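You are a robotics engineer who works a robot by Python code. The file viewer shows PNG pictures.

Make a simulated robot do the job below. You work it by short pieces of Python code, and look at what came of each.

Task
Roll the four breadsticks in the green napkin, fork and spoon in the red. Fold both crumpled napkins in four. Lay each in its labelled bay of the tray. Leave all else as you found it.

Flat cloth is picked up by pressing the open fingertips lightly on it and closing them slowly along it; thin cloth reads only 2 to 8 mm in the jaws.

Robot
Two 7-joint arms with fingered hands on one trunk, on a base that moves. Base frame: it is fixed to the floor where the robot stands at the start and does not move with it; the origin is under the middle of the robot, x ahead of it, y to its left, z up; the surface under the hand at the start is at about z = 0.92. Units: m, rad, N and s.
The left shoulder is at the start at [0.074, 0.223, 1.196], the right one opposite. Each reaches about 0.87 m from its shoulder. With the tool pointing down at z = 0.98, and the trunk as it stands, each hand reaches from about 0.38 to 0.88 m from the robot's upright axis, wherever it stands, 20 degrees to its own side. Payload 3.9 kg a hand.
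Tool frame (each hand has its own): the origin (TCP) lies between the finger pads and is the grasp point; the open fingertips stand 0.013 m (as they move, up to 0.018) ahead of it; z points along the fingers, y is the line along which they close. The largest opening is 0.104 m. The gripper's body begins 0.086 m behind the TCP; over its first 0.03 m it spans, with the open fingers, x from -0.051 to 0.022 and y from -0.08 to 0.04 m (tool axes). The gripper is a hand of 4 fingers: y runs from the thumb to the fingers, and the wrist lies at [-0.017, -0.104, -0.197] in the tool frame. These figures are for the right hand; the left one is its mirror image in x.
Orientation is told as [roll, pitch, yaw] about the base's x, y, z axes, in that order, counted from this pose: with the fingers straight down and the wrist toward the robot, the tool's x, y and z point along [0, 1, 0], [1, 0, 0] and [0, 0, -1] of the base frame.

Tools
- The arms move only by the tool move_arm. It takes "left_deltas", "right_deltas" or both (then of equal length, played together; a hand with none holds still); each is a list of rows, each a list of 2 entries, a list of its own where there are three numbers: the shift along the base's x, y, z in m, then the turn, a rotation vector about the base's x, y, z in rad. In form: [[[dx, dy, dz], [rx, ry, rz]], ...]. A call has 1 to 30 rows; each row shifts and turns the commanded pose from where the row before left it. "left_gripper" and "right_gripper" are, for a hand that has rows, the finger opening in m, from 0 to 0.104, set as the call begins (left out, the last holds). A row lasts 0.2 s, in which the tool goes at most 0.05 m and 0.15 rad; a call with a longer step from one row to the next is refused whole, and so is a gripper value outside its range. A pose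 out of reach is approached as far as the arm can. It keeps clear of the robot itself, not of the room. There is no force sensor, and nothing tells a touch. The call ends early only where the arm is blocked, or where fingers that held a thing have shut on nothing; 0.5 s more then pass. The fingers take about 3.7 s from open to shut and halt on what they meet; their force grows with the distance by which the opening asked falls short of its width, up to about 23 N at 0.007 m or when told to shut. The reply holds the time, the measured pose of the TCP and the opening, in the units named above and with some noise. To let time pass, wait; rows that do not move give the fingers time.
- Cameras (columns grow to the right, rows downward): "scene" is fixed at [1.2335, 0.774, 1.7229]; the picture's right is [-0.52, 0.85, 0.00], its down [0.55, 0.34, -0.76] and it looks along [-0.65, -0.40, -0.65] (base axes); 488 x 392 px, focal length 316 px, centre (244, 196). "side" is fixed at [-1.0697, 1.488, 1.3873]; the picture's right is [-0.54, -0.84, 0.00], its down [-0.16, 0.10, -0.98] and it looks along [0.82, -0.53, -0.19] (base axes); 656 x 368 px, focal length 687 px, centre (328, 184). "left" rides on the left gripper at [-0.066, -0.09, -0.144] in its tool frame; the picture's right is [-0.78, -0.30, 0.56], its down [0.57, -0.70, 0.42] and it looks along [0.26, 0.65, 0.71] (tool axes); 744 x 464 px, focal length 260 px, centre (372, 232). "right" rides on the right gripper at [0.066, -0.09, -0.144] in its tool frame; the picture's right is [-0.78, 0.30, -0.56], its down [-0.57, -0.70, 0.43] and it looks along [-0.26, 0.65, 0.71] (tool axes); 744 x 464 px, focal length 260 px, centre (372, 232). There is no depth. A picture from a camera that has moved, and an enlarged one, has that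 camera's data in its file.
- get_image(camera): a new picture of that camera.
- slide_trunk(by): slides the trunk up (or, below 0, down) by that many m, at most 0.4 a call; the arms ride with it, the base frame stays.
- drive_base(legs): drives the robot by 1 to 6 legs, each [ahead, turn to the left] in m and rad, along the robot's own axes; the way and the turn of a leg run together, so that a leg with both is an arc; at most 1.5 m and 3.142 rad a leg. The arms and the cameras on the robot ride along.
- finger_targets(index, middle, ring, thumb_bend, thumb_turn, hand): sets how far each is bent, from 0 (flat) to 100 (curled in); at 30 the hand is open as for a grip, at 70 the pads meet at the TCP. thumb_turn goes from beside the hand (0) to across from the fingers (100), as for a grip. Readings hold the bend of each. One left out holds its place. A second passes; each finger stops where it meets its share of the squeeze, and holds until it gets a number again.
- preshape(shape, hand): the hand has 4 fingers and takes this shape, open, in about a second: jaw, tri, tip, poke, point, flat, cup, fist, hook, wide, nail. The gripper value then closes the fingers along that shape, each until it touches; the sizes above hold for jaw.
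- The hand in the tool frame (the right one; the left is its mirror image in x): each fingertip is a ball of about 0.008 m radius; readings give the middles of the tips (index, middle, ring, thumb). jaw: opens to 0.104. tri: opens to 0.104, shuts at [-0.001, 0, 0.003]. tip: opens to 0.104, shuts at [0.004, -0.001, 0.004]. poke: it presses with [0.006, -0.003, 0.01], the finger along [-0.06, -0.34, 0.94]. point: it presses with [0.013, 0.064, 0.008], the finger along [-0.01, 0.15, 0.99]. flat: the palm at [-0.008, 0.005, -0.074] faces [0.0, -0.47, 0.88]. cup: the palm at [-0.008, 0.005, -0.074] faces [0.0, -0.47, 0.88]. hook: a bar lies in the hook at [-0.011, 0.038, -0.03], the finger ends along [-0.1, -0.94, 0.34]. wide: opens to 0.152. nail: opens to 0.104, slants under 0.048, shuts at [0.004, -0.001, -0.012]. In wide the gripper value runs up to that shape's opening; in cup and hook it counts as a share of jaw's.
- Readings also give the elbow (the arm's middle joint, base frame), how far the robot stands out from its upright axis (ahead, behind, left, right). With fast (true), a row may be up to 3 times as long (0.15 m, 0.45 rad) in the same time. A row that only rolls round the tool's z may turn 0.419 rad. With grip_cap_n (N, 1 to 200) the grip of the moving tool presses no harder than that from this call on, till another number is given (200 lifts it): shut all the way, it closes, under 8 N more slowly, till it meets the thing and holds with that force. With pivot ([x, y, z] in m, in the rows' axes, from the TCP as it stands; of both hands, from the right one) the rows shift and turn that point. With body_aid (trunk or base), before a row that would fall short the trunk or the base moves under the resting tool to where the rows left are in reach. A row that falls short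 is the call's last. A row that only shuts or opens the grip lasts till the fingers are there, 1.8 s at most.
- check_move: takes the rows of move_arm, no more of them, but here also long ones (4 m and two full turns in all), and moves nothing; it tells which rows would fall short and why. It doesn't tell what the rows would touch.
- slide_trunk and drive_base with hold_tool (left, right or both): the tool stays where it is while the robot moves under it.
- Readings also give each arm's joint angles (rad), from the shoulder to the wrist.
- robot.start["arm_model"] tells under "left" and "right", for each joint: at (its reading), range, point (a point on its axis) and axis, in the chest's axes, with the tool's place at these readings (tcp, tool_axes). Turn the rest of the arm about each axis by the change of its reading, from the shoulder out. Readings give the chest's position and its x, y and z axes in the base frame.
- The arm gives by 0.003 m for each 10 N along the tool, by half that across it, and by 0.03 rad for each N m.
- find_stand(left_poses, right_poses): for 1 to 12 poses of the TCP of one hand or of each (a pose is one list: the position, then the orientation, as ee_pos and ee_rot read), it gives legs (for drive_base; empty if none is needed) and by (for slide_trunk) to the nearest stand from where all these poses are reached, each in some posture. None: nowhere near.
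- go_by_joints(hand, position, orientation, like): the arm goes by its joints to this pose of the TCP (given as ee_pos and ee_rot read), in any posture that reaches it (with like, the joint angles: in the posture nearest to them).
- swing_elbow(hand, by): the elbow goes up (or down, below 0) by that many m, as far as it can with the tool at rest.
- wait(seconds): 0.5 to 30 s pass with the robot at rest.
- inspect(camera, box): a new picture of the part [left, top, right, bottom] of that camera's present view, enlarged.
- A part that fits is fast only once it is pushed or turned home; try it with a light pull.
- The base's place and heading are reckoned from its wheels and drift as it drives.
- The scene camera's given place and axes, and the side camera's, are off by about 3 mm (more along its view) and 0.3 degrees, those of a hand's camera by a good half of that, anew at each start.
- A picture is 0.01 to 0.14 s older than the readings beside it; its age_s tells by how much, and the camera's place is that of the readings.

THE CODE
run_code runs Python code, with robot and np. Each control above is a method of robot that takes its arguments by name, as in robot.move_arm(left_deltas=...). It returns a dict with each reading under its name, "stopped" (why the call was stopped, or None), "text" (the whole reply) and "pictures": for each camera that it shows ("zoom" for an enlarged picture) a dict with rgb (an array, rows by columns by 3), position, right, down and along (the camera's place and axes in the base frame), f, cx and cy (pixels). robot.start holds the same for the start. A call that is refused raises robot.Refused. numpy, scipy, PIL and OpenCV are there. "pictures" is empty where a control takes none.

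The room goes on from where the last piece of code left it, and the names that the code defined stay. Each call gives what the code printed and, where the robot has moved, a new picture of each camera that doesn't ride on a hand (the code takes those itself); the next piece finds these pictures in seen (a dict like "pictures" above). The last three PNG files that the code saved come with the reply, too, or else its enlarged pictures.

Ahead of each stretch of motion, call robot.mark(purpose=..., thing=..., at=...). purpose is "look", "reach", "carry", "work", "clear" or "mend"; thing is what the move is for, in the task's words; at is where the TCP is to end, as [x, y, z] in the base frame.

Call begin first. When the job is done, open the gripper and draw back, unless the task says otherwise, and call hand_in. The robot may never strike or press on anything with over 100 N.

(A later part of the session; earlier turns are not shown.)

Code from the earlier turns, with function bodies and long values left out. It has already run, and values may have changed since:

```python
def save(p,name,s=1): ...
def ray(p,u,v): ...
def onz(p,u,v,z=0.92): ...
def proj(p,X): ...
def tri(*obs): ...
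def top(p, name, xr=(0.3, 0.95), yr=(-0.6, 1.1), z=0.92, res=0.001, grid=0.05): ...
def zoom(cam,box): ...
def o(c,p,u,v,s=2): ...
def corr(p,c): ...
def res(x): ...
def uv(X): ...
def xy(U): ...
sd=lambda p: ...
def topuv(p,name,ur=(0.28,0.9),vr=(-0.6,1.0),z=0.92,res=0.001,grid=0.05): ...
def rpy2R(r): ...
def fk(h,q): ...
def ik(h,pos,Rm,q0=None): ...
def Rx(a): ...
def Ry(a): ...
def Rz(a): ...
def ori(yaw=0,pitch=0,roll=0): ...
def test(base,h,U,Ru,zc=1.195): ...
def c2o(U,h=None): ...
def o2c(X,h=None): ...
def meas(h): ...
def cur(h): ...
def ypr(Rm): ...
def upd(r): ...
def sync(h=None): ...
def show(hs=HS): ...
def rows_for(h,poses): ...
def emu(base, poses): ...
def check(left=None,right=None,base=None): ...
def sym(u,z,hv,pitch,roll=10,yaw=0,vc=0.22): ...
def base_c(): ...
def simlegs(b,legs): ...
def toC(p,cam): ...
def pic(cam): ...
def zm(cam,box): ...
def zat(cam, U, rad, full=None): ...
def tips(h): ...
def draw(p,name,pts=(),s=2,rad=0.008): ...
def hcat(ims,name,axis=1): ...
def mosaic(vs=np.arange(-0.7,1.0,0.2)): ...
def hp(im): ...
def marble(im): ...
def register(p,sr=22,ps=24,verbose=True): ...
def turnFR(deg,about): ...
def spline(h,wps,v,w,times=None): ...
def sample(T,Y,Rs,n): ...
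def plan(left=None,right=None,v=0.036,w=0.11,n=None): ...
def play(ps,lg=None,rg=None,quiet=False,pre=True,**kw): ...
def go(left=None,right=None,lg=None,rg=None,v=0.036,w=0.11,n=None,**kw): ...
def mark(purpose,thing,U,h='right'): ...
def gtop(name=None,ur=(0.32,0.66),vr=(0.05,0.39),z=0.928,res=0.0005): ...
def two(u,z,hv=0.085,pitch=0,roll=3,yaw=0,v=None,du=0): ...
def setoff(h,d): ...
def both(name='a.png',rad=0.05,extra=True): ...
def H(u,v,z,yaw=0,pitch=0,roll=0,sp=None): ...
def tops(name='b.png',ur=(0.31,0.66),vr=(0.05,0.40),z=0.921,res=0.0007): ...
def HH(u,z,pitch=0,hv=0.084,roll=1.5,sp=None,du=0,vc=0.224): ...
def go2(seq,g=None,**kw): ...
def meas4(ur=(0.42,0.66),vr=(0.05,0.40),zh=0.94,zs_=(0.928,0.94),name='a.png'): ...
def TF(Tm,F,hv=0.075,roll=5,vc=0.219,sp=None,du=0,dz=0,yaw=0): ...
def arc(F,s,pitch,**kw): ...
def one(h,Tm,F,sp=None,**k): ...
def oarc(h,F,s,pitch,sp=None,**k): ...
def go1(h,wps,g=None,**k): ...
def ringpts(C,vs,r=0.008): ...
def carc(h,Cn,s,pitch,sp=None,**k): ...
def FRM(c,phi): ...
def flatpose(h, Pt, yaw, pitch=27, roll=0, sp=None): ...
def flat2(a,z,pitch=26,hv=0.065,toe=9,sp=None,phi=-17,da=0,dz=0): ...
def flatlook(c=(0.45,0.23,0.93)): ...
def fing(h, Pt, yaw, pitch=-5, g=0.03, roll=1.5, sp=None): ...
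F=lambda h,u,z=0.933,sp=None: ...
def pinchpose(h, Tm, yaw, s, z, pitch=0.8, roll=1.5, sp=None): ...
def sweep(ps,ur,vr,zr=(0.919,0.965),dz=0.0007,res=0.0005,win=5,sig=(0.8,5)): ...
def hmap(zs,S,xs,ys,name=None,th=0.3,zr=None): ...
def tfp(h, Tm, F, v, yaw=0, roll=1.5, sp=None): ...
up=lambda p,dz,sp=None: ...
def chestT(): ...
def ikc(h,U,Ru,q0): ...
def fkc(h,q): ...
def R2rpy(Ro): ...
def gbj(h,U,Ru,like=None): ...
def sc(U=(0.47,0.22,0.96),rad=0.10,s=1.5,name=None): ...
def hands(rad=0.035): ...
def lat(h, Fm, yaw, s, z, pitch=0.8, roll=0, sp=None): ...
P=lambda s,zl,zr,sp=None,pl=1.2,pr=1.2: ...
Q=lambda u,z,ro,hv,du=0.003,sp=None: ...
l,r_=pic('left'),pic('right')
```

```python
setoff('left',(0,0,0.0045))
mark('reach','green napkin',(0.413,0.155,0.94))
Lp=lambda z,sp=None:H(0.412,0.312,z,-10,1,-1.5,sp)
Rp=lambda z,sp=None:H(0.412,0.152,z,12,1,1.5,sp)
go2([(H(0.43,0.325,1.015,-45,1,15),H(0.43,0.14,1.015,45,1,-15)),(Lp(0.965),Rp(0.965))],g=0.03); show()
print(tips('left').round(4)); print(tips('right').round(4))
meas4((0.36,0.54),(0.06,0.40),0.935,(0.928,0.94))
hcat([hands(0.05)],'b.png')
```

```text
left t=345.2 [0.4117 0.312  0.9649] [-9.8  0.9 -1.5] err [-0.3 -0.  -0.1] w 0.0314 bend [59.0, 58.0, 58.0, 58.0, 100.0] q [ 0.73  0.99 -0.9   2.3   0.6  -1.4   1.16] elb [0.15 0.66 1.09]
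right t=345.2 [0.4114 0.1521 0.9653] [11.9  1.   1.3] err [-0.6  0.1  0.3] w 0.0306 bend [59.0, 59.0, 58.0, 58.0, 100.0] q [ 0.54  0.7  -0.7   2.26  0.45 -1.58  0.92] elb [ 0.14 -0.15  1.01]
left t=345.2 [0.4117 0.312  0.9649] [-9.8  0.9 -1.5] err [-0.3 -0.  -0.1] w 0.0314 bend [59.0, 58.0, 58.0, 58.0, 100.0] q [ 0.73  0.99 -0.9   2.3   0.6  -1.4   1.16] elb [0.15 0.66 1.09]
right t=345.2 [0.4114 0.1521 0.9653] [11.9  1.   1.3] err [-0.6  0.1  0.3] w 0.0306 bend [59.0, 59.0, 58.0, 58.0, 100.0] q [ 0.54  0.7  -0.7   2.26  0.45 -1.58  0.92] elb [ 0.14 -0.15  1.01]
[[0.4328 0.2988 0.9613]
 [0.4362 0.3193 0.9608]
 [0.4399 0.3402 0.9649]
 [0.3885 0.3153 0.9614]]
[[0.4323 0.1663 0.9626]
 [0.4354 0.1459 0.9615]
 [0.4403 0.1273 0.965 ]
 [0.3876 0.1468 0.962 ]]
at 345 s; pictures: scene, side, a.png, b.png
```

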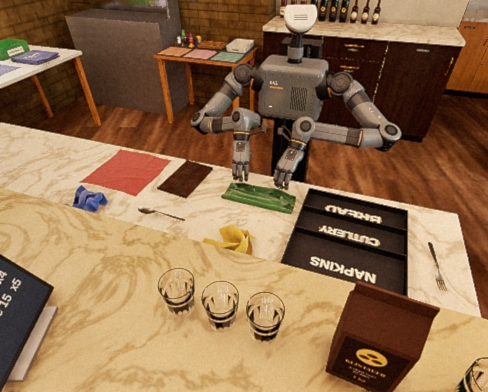

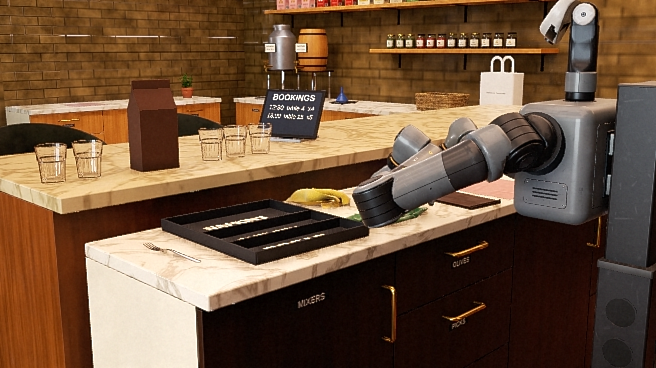

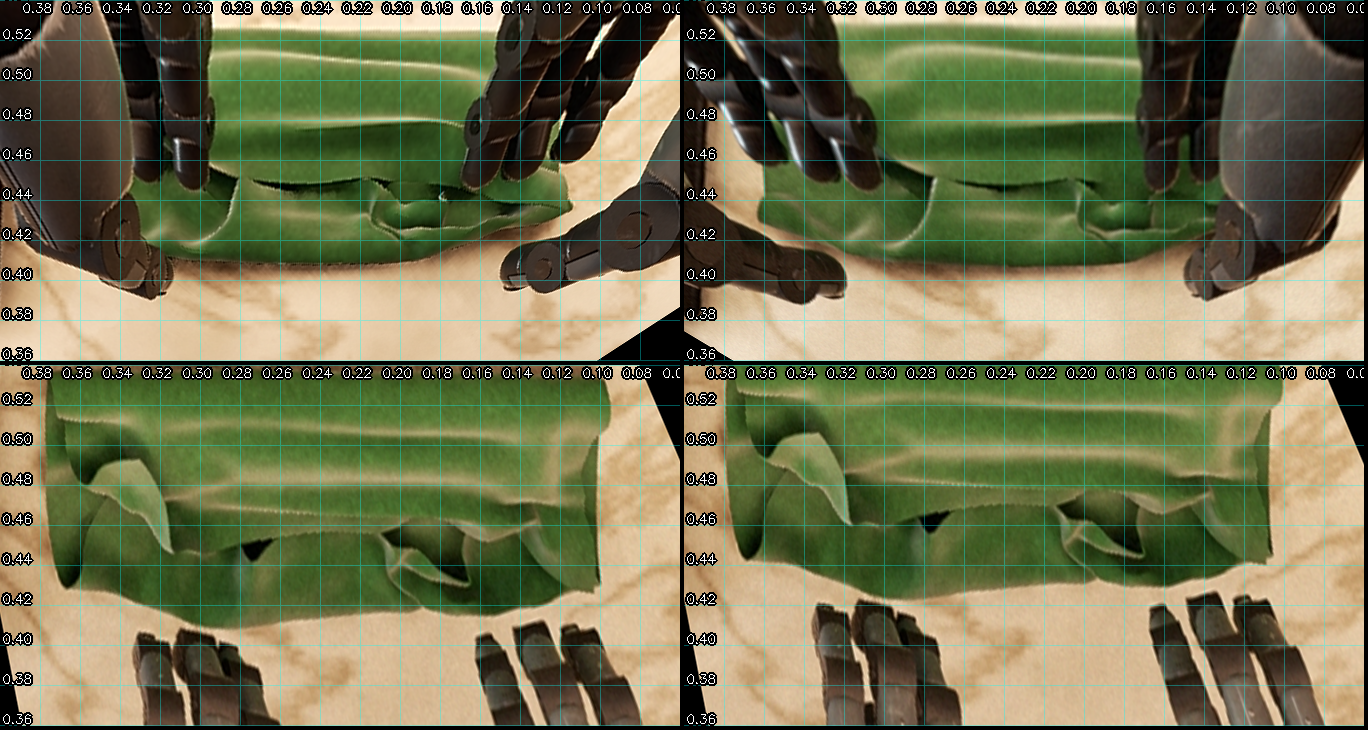

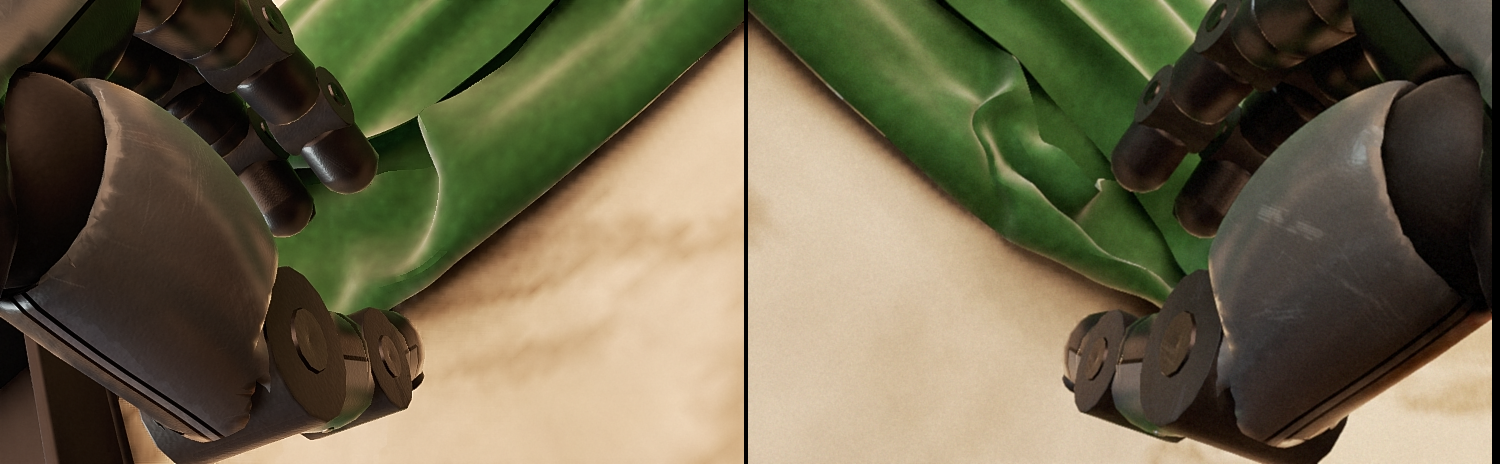

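```python
Lp=lambda z,sp=None:H(0.412,0.312,z,-10,0.5,-1.5,sp)
Rp=lambda z,sp=None:H(0.4135,0.152,z,12,0.5,1.5,sp)
go2([(Lp(0.931),Rp(0.934))],v=0.011); show()
hcat([hands(0.04),hcat([sc((0.45,0.235,0.94),0.10,1.5),draw(zat('side',(0.43,0.235,0.94),0.06),None,[],1.1)],None)],'a.png',0)
```

```text
left t=346.5 [0.4114 0.3117 0.9305] [-10.    0.5  -1.6] err [-0.6 -0.3 -0.5] w 0.0314 bend [59.0, 59.0, 58.0, 58.0, 100.0] q [ 0.68  0.97 -0.95  2.26  0.53 -1.35  1.16] elb [0.14 0.66 1.08]
right t=346.5 [0.4131 0.1526 0.9339] [12.   0.5  1.7] err [-0.4  0.6 -0.1] w 0.0306 bend [59.0, 59.0, 58.0, 58.0, 100.0] q [ 0.5   0.7  -0.74  2.22  0.41 -1.5   0.91] elb [ 0.13 -0.15  1.01]
left t=346.5 [0.4114 0.3117 0.9305] [-10.    0.5  -1.6] err [-0.6 -0.3 -0.5] w 0.0314 bend [59.0, 59.0, 58.0, 58.0, 100.0] q [ 0.68  0.97 -0.95  2.26  0.53 -1.35  1.16] elb [0.14 0.66 1.08]
right t=346.5 [0.4131 0.1526 0.9339] [12.   0.5  1.7] err [-0.4  0.6 -0.1] w 0.0306 bend [59.0, 59.0, 58.0, 58.0, 100.0] q [ 0.5   0.7  -0.74  2.22  0.41 -1.5   0.91] elb [ 0.13 -0.15  1.01]
at 347 s; pictures: scene, side, a.png
```

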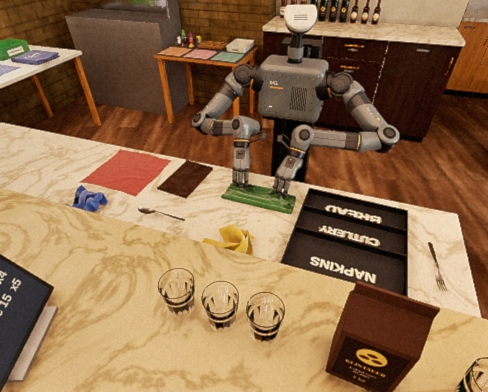

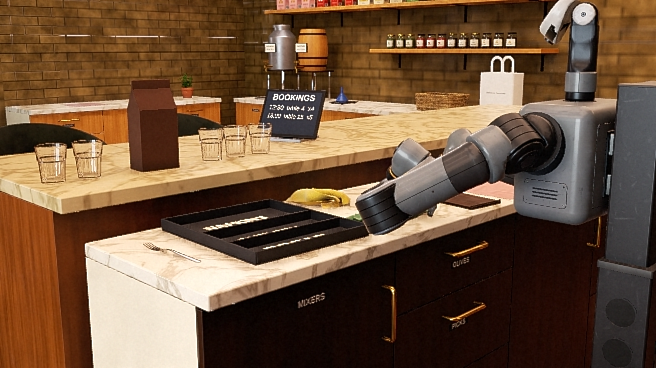

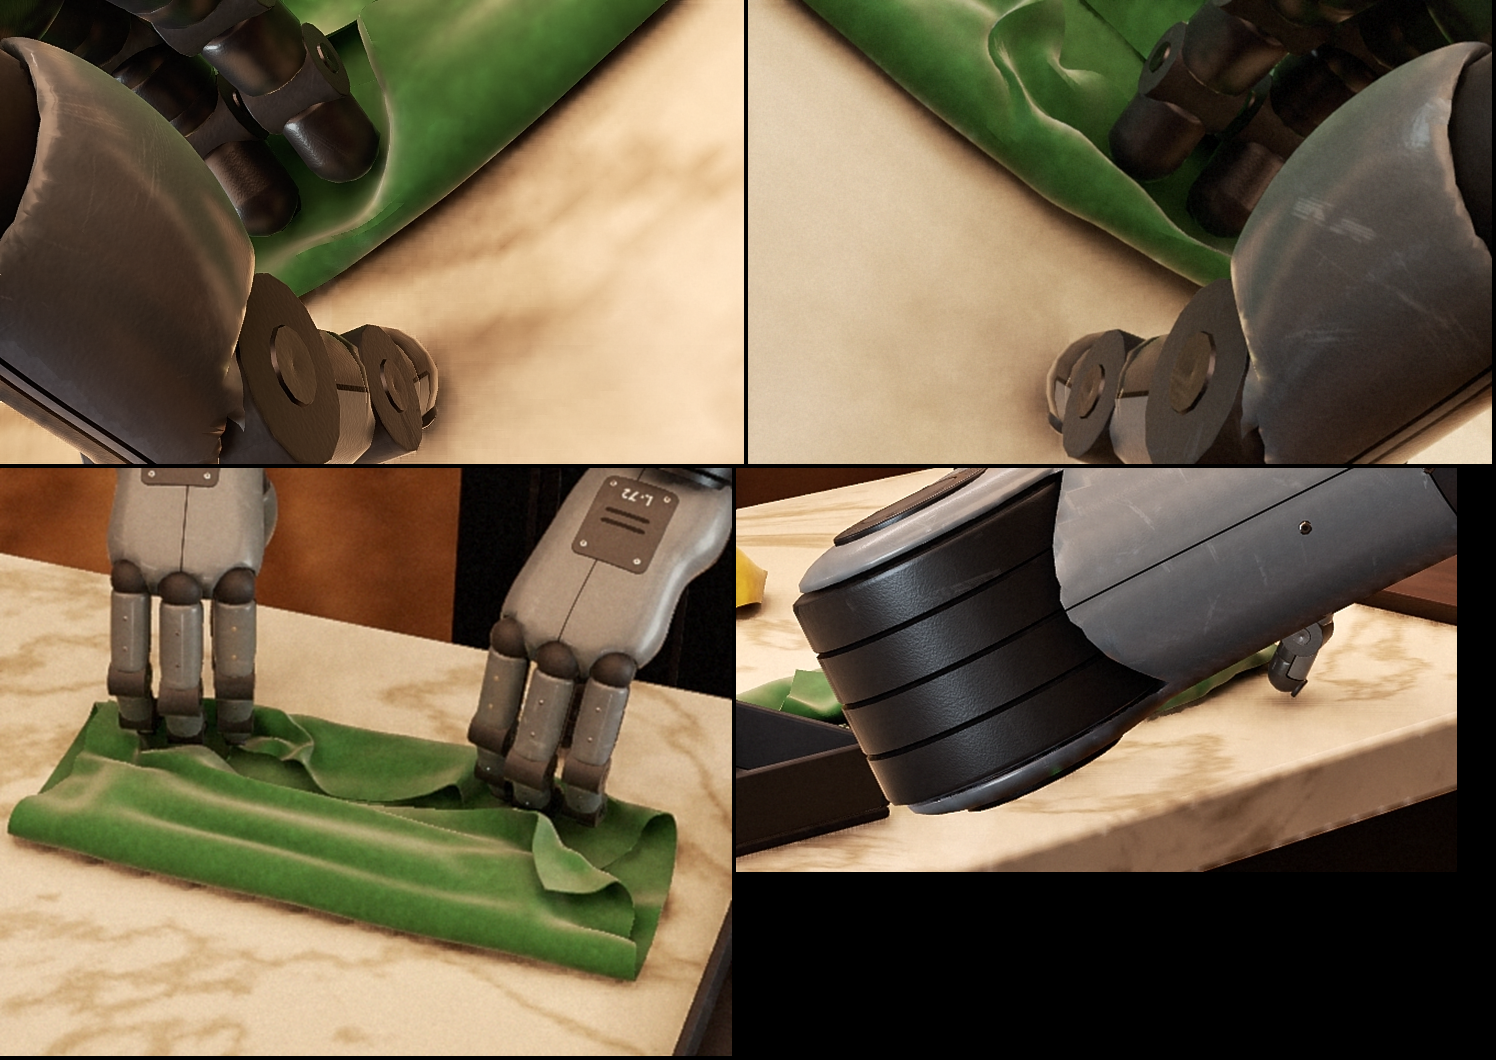

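```python
go2([(Lp(0.930),Rp(0.9335))],g=0.0,n=8,grip_cap_n=20,quiet=True); show()
mark('work','green napkin',(0.43,0.155,0.965))
go2([(H(0.425,0.312,0.962,-10,3,-1.5),H(0.427,0.152,0.964,12,3,1.5))],v=0.012,quiet=True); show()
hcat([hands(0.05),hcat([sc((0.45,0.235,0.94),0.10,1.5),draw(zat('side',(0.45,0.235,0.95),0.06),None,[],1.1)],None)],'a.png',0)
```

```text
left t=350.3 [0.4117 0.3118 0.931 ] [-10.    0.6  -1.6] err [-0.3 -0.2  1. ] w 0.0 bend [70.0, 71.0, 72.0, 70.0, 100.0] q [ 0.68  0.97 -0.95  2.26  0.53 -1.35  1.15] elb [0.14 0.66 1.08]
right t=350.3 [0.413  0.1525 0.9334] [12.   0.5  1.7] err [-0.5  0.5 -0.1] w 0.0 bend [70.0, 71.0, 72.0, 70.0, 100.0] q [ 0.5   0.7  -0.74  2.22  0.4  -1.5   0.91] elb [ 0.12 -0.15  1.01]
left t=351.5 [0.4247 0.312  0.9612] [-10.    3.1  -1.3] err [-0.3 -0.  -0.8] w 0.0 bend [70.0, 71.0, 71.0, 70.0, 100.0] q [ 0.73  0.98 -0.92  2.26  0.55 -1.36  1.15] elb [0.15 0.66 1.09]
right t=351.5 [0.4267 0.1527 0.9635] [12.   3.   1.4] err [-0.3  0.7 -0.5] w 0.0 bend [69.0, 71.0, 71.0, 70.0, 100.0] q [ 0.55  0.7  -0.71  2.22  0.42 -1.52  0.9 ] elb [ 0.14 -0.15  1.01]
at 352 s; pictures: scene, side, a.png
```

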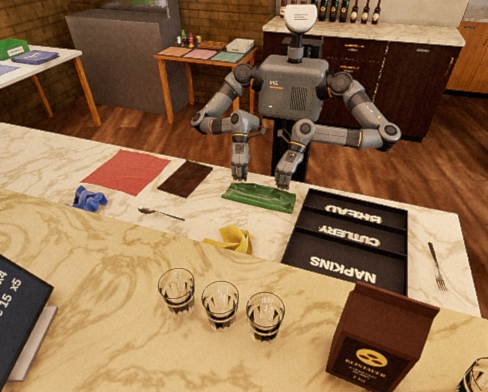

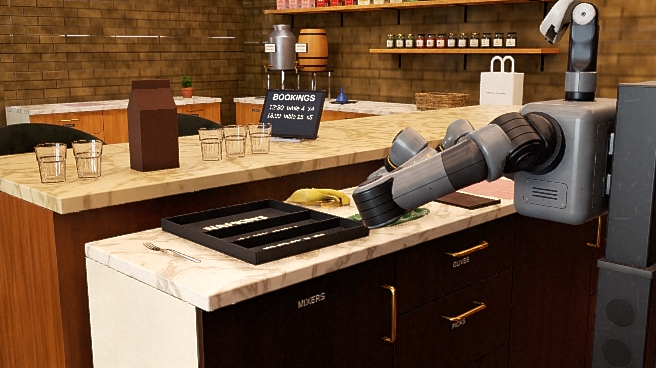

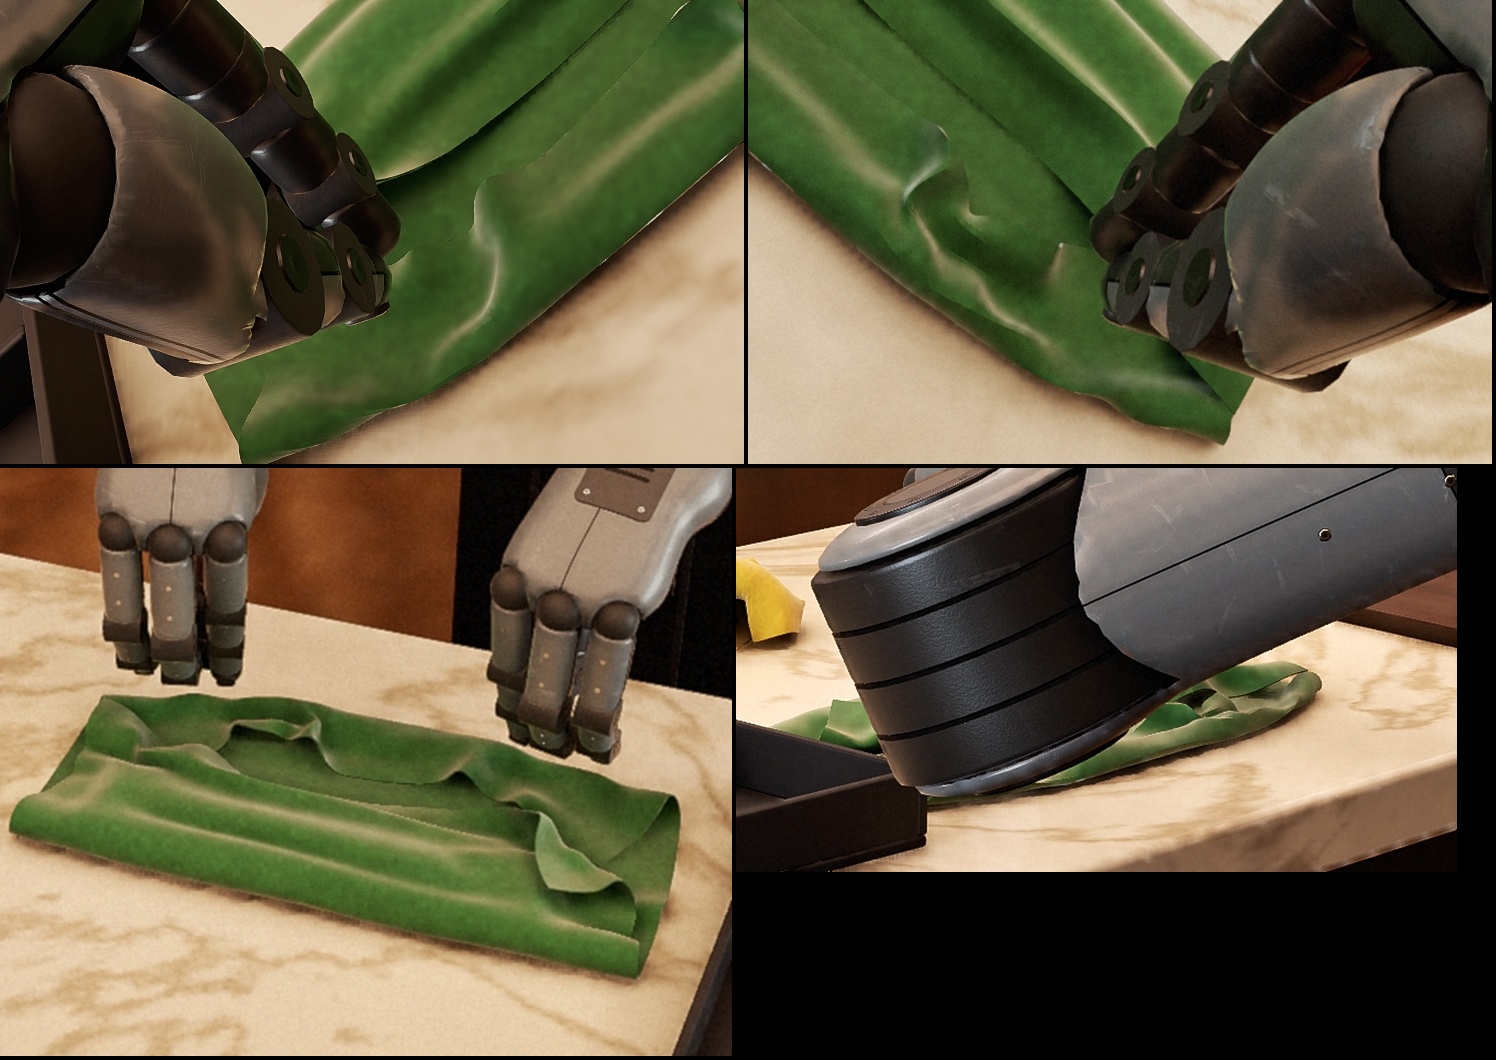

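```python
meas4((0.36,0.54),(0.06,0.40),0.928,(0.924,0.934))
l,r_=pic('left'),pic('right')
hcat([hcat([draw(zat('left',(0.42,0.17,0.93),0.05,l),None,[],1),draw(zat('right',(0.42,0.30,0.93),0.05,r_),None,[],1)],None),hcat([sc((0.43,0.30,0.93),0.07,1.5),sc((0.43,0.17,0.93),0.07,1.5)],None)],'b.png',0)
```

```text
at 355 s; pictures: a.png, b.png
```

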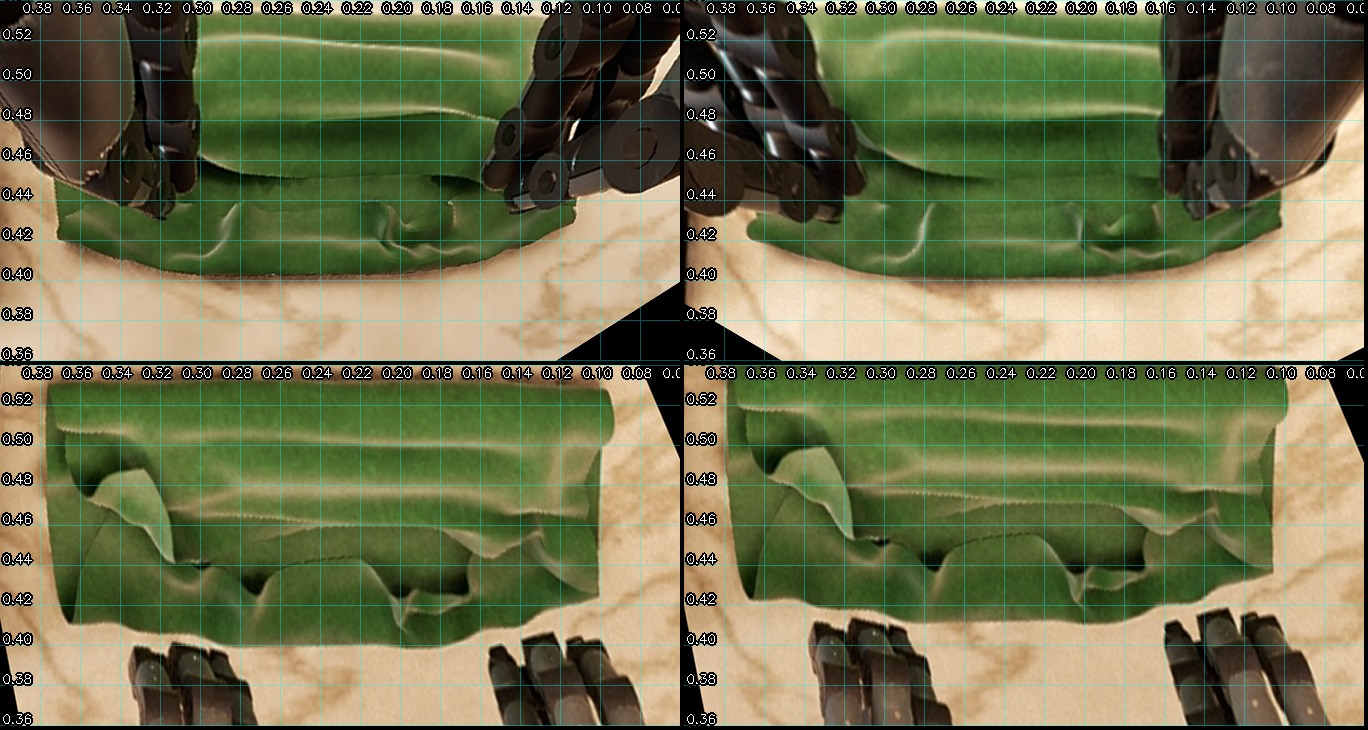

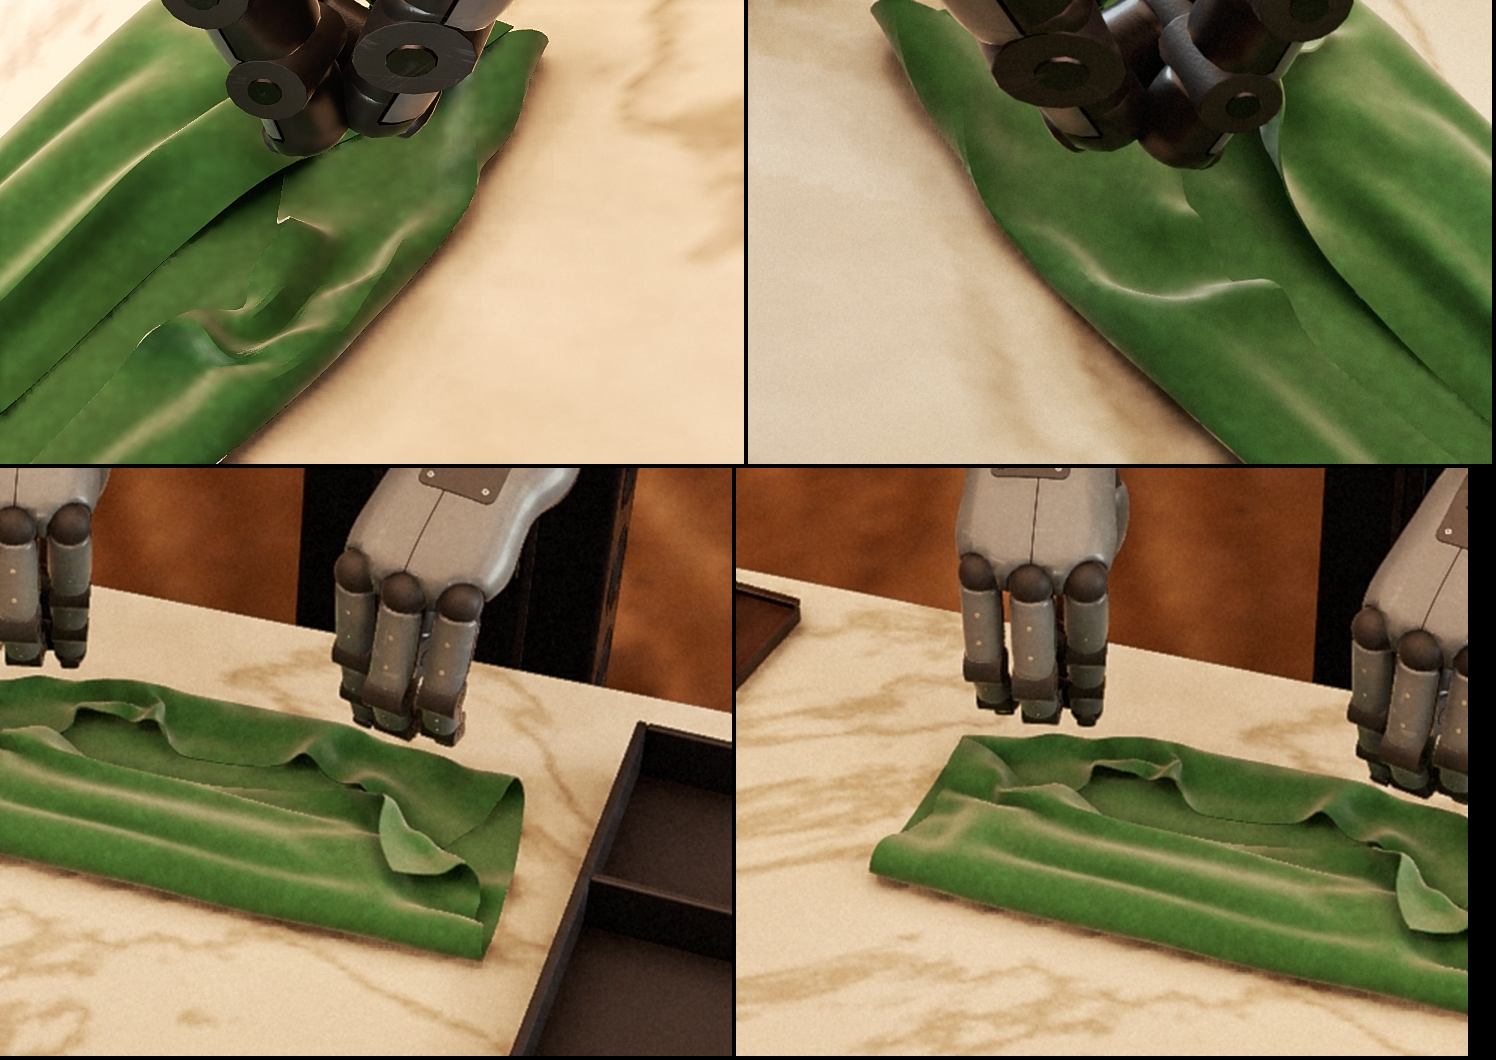

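```python
mark('reach','green napkin',(0.409,0.153,0.93))
Lp=lambda z,sp=None:H(0.409,0.309,z,-9,1.3,-1.5,sp)
Rp=lambda z,sp=None:H(0.4105,0.153,z,11,1.3,1.5,sp)
go2([(Lp(0.952),Rp(0.954))],g=0.037,n=6,quiet=True)
go2([(Lp(0.9275),Rp(0.930))],v=0.009,quiet=True); show()
print(tips('left').round(4)); print(tips('right').round(4))
hcat([hands(0.04),hcat([sc((0.45,0.235,0.94),0.10,1.5),draw(zat('side',(0.41,0.17,0.93),0.05),None,[],1.1)],None)],'a.png',0)
```

```text
left t=358.0 [0.4083 0.309  0.9304] [-9.   1.6 -1.5] err [-0.7  0.   2.9] w 0.0378 bend [56.0, 56.0, 56.0, 55.0, 100.0] q [ 0.67  0.96 -0.97  2.27  0.48 -1.35  1.19] elb [0.14 0.66 1.08]
right t=358.0 [0.4105 0.153  0.9323] [11.   1.7  1.3] err [0.  0.  2.3] w 0.0359 bend [55.0, 56.0, 56.0, 56.0, 100.0] q [ 0.48  0.7  -0.76  2.22  0.35 -1.5   0.93] elb [ 0.12 -0.15  1.  ]
[[0.4329 0.2964 0.9271]
 [0.4356 0.3149 0.9265]
 [0.439  0.3369 0.9307]
 [0.3817 0.3132 0.9265]]
[[0.4342 0.167  0.9293]
 [0.4389 0.147  0.9294]
 [0.4423 0.1264 0.9322]
 [0.3837 0.1477 0.9283]]
at 358 s; pictures: scene, side, a.png
```

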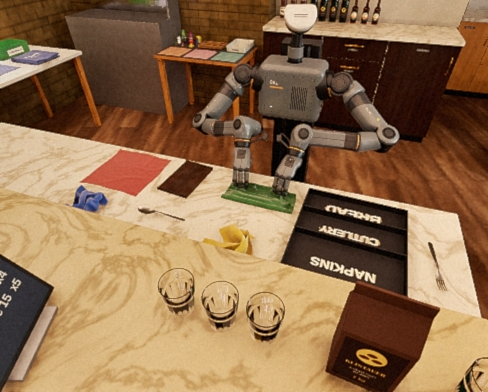

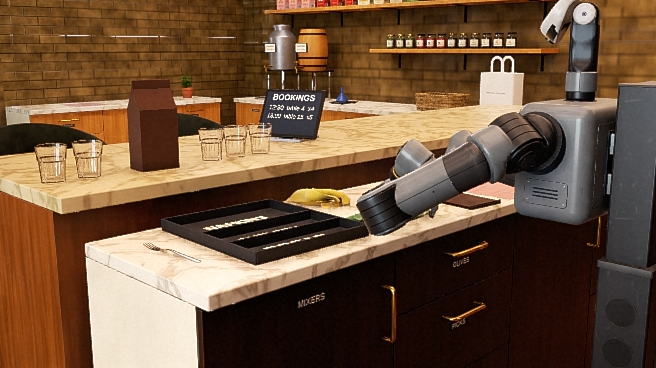

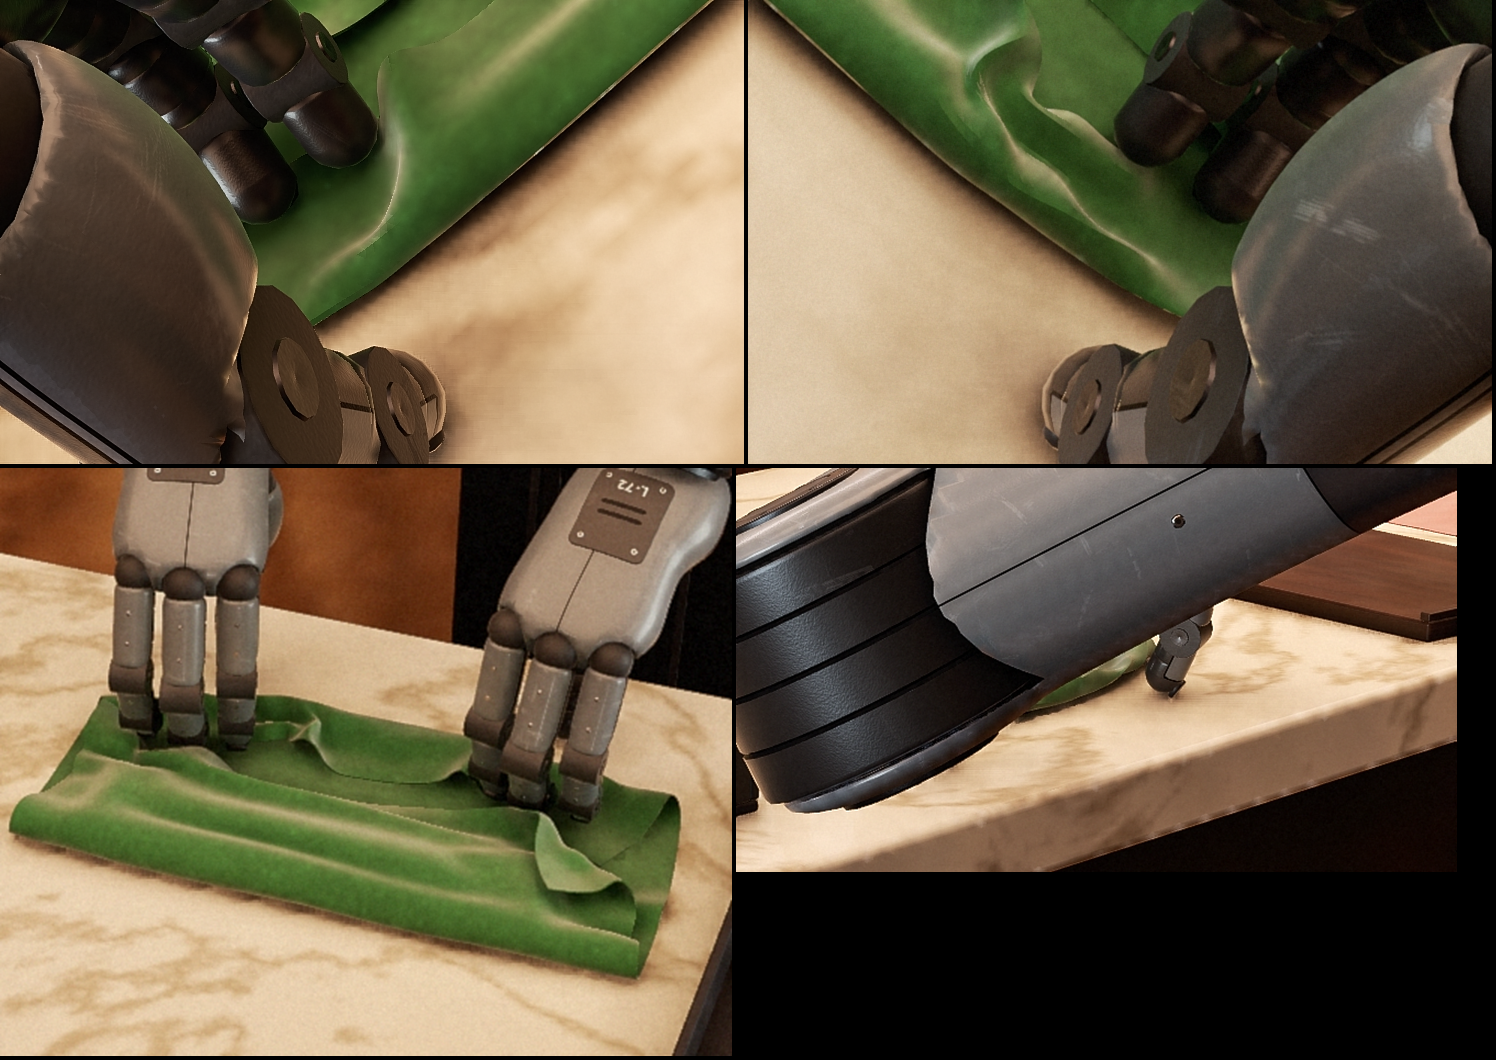

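```python
go2([(Lp(0.9275),Rp(0.930))],g=0.0,n=9,grip_cap_n=20,quiet=True); show()
print(tips('left').round(4)); print(tips('right').round(4))
both('a.png',0.04)
```

```text
left t=362.1 [0.4084 0.3086 0.9302] [-8.9  1.8 -1.5] err [-0.6 -0.4  2.7] w 0.0 bend [70.0, 72.0, 72.0, 70.0, 100.0] q [ 0.67  0.96 -0.97  2.27  0.48 -1.35  1.19] elb [0.14 0.66 1.08]
right t=362.1 [0.41   0.1531 0.9325] [11.   1.7  1.3] err [-0.5  0.1  2.5] w 0.0 bend [71.0, 72.0, 72.0, 70.0, 100.0] q [ 0.48  0.69 -0.76  2.22  0.35 -1.5   0.93] elb [ 0.12 -0.15  1.  ]
[[0.4105 0.3012 0.927 ]
 [0.4095 0.3191 0.9252]
 [0.4134 0.3371 0.9296]
 [0.4046 0.3098 0.9267]]
[[0.4098 0.1602 0.9287]
 [0.4125 0.143  0.9281]
 [0.4169 0.1243 0.931 ]
 [0.407  0.1504 0.9287]]
at 362 s; pictures: scene, side, a.png, b.png
```

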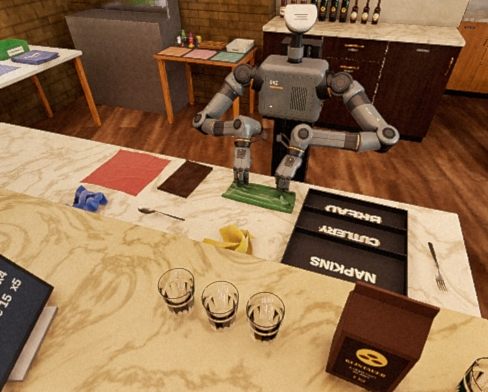

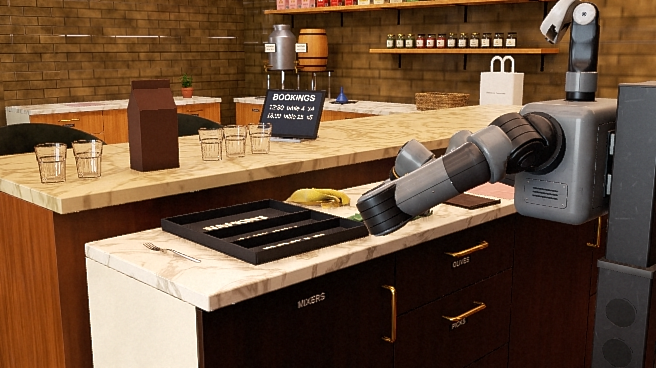

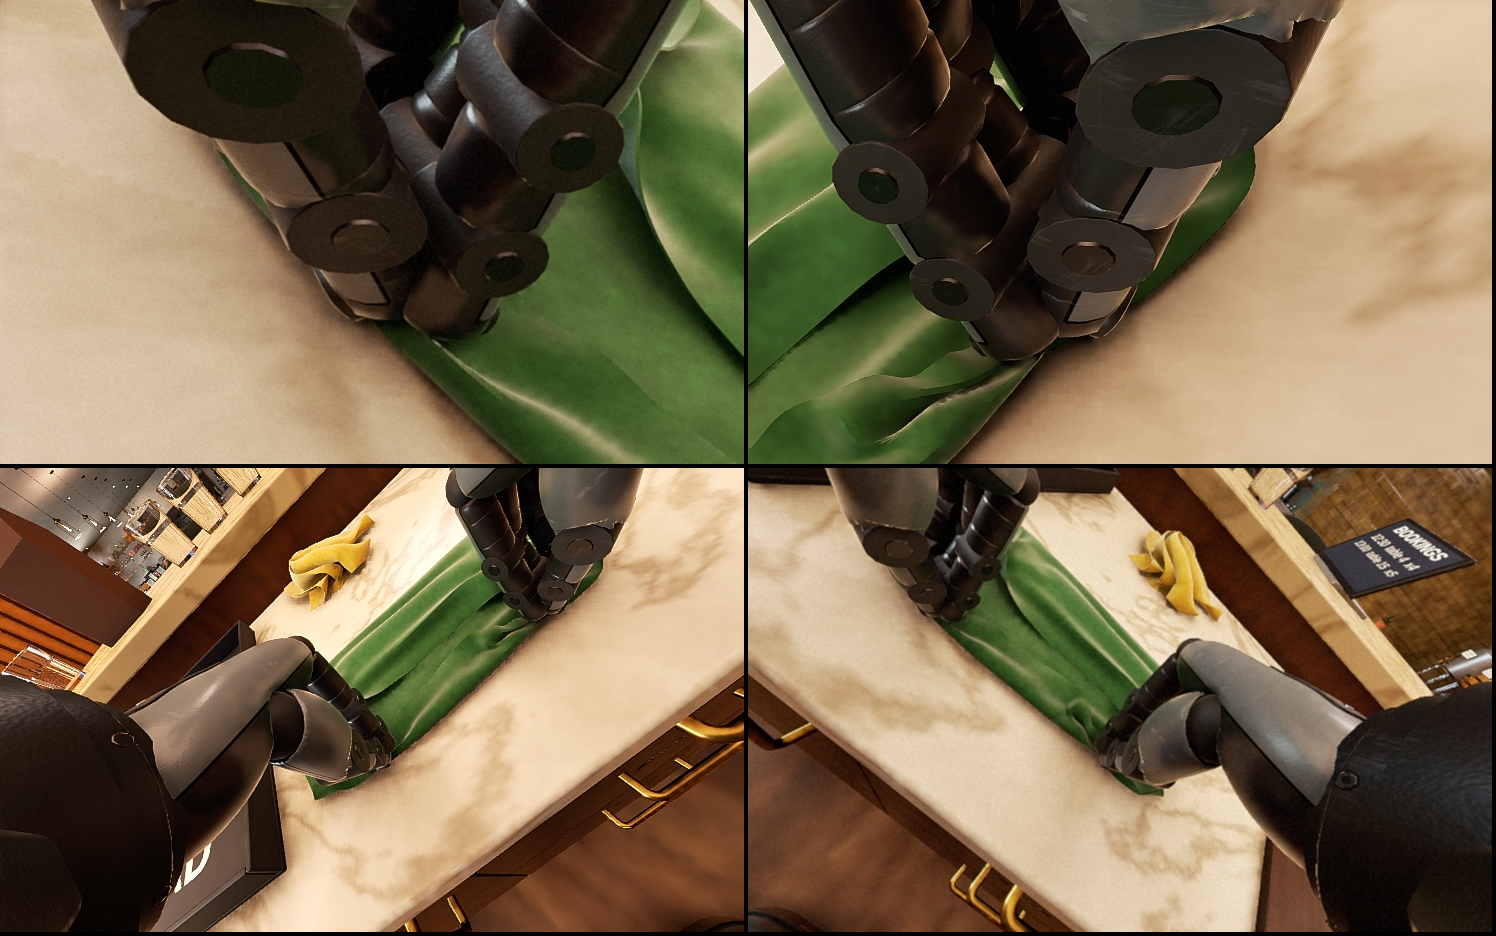

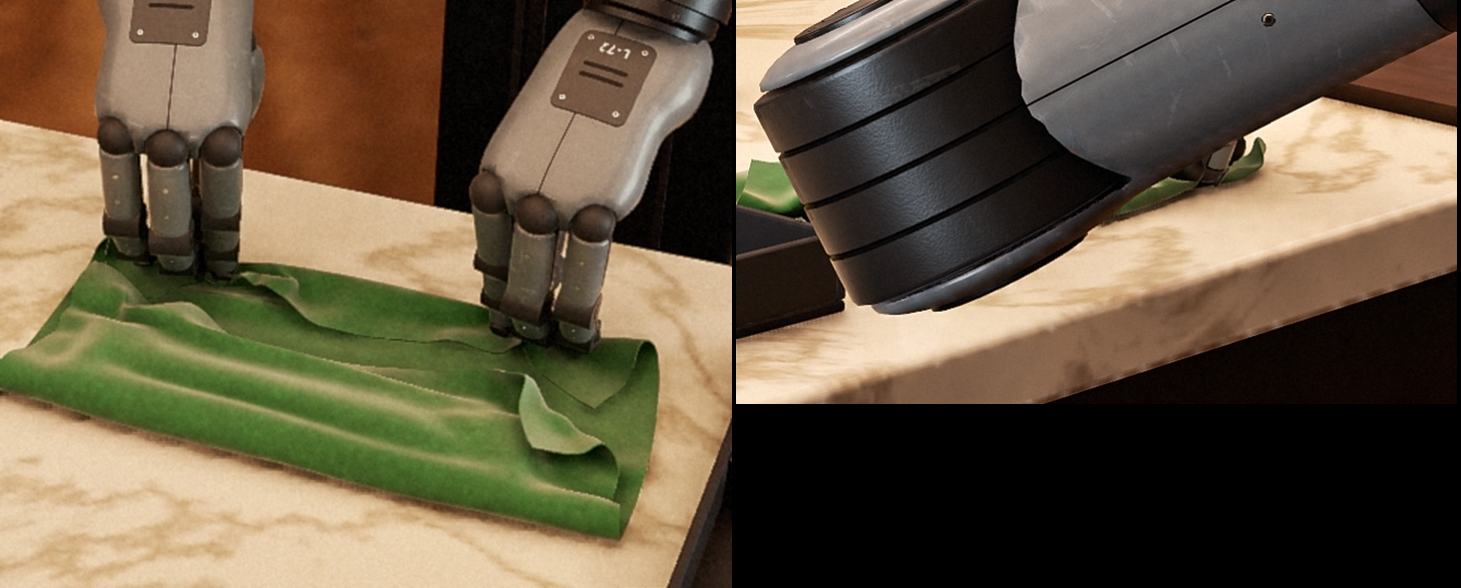

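```python
mark('work','green napkin',(0.414,0.153,0.948))
go2([(H(0.413,0.309,0.946,-9,1.3,-1.5),H(0.4145,0.153,0.948,11,1.3,1.5))],v=0.007,quiet=True); show()
both('a.png',0.05)
```

```text
left t=363.2 [0.4131 0.3086 0.9454] [-8.9  1.5 -1.5] err [ 0.1 -0.4 -0.6] w 0.0 bend [70.0, 72.0, 72.0, 70.0, 100.0] q [ 0.7   0.96 -0.94  2.27  0.52 -1.38  1.18] elb [0.15 0.66 1.08]
right t=363.2 [0.4149 0.1527 0.9478] [11.   1.5  1.3] err [ 0.4 -0.3 -0.2] w 0.0 bend [71.0, 71.0, 72.0, 70.0, 100.0] q [ 0.51  0.69 -0.73  2.23  0.39 -1.54  0.92] elb [ 0.13 -0.15  1.01]
at 364 s; pictures: scene, side, a.png, b.png
```

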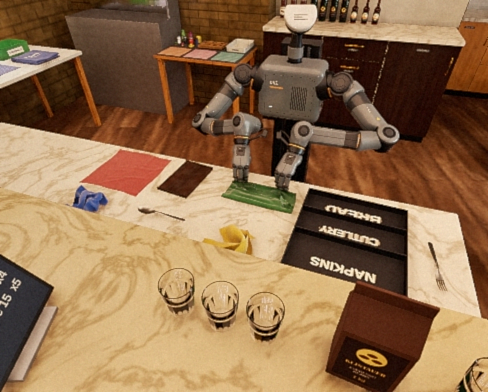

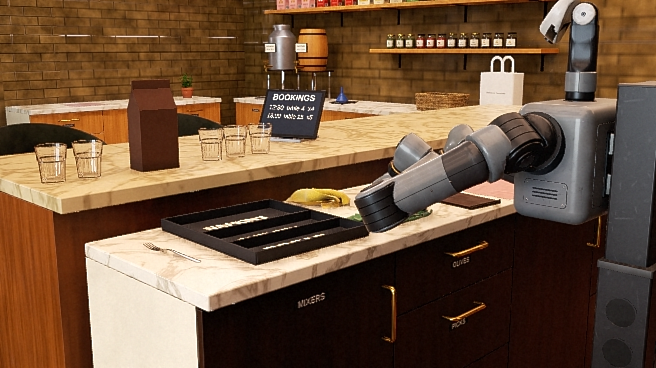

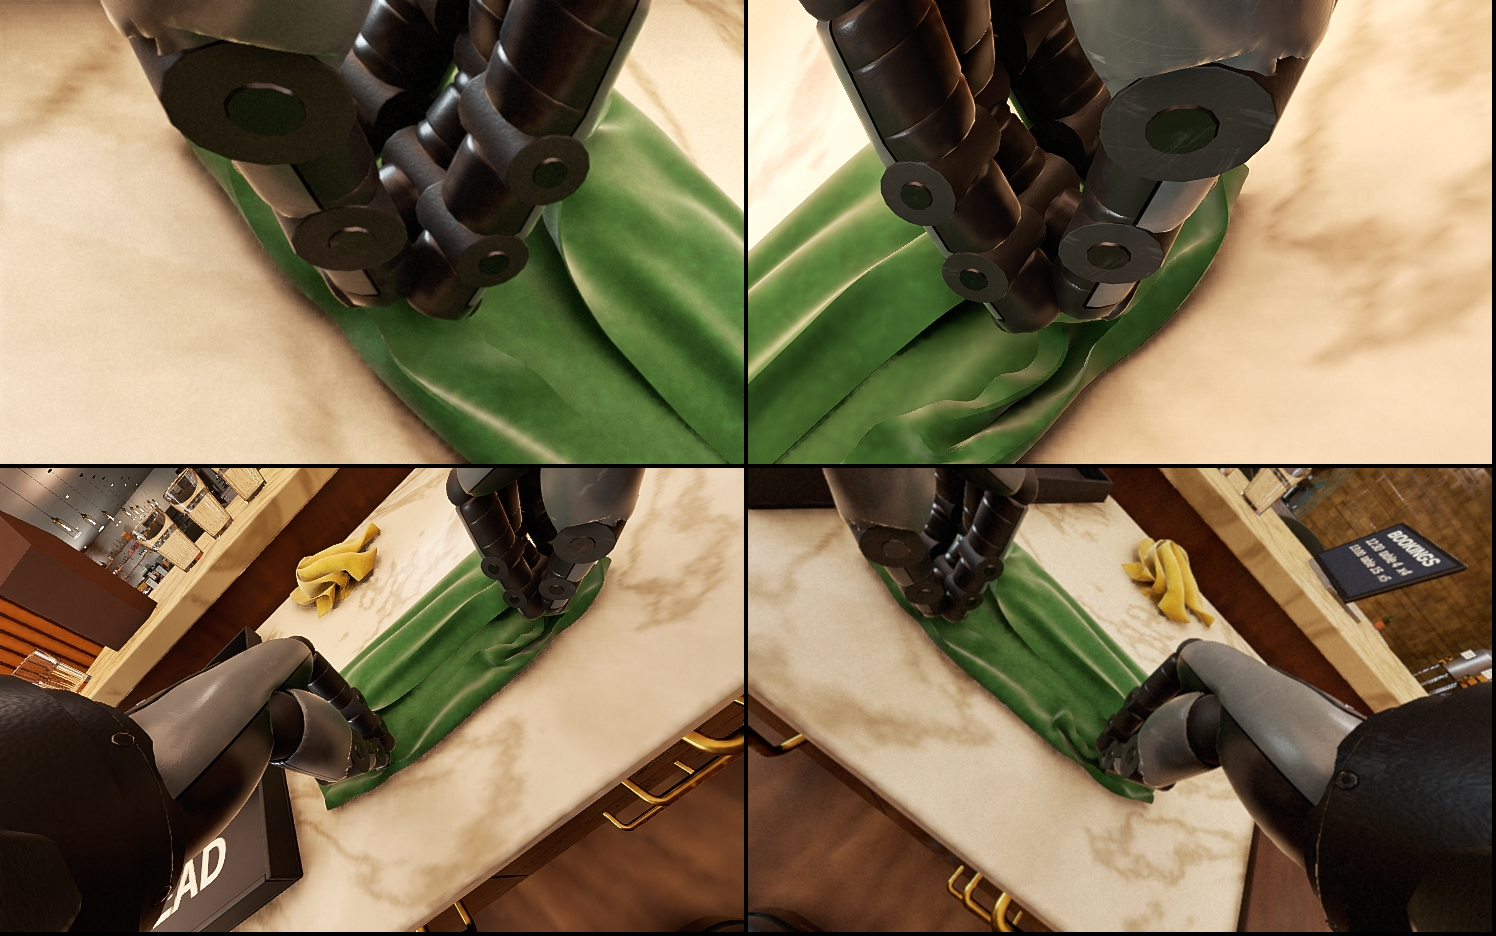

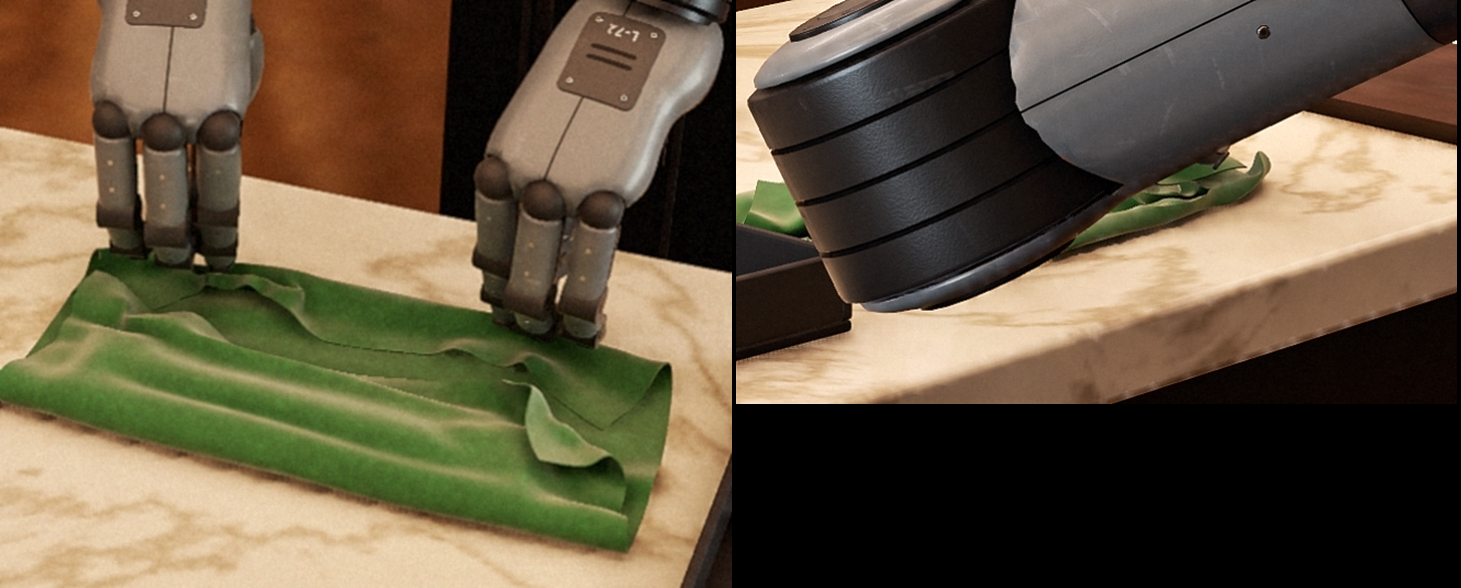

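```python
meas4((0.36,0.54),(0.06,0.40),0.926,(0.924,0.934))
```

```text
at 364 s; pictures: a.png
```

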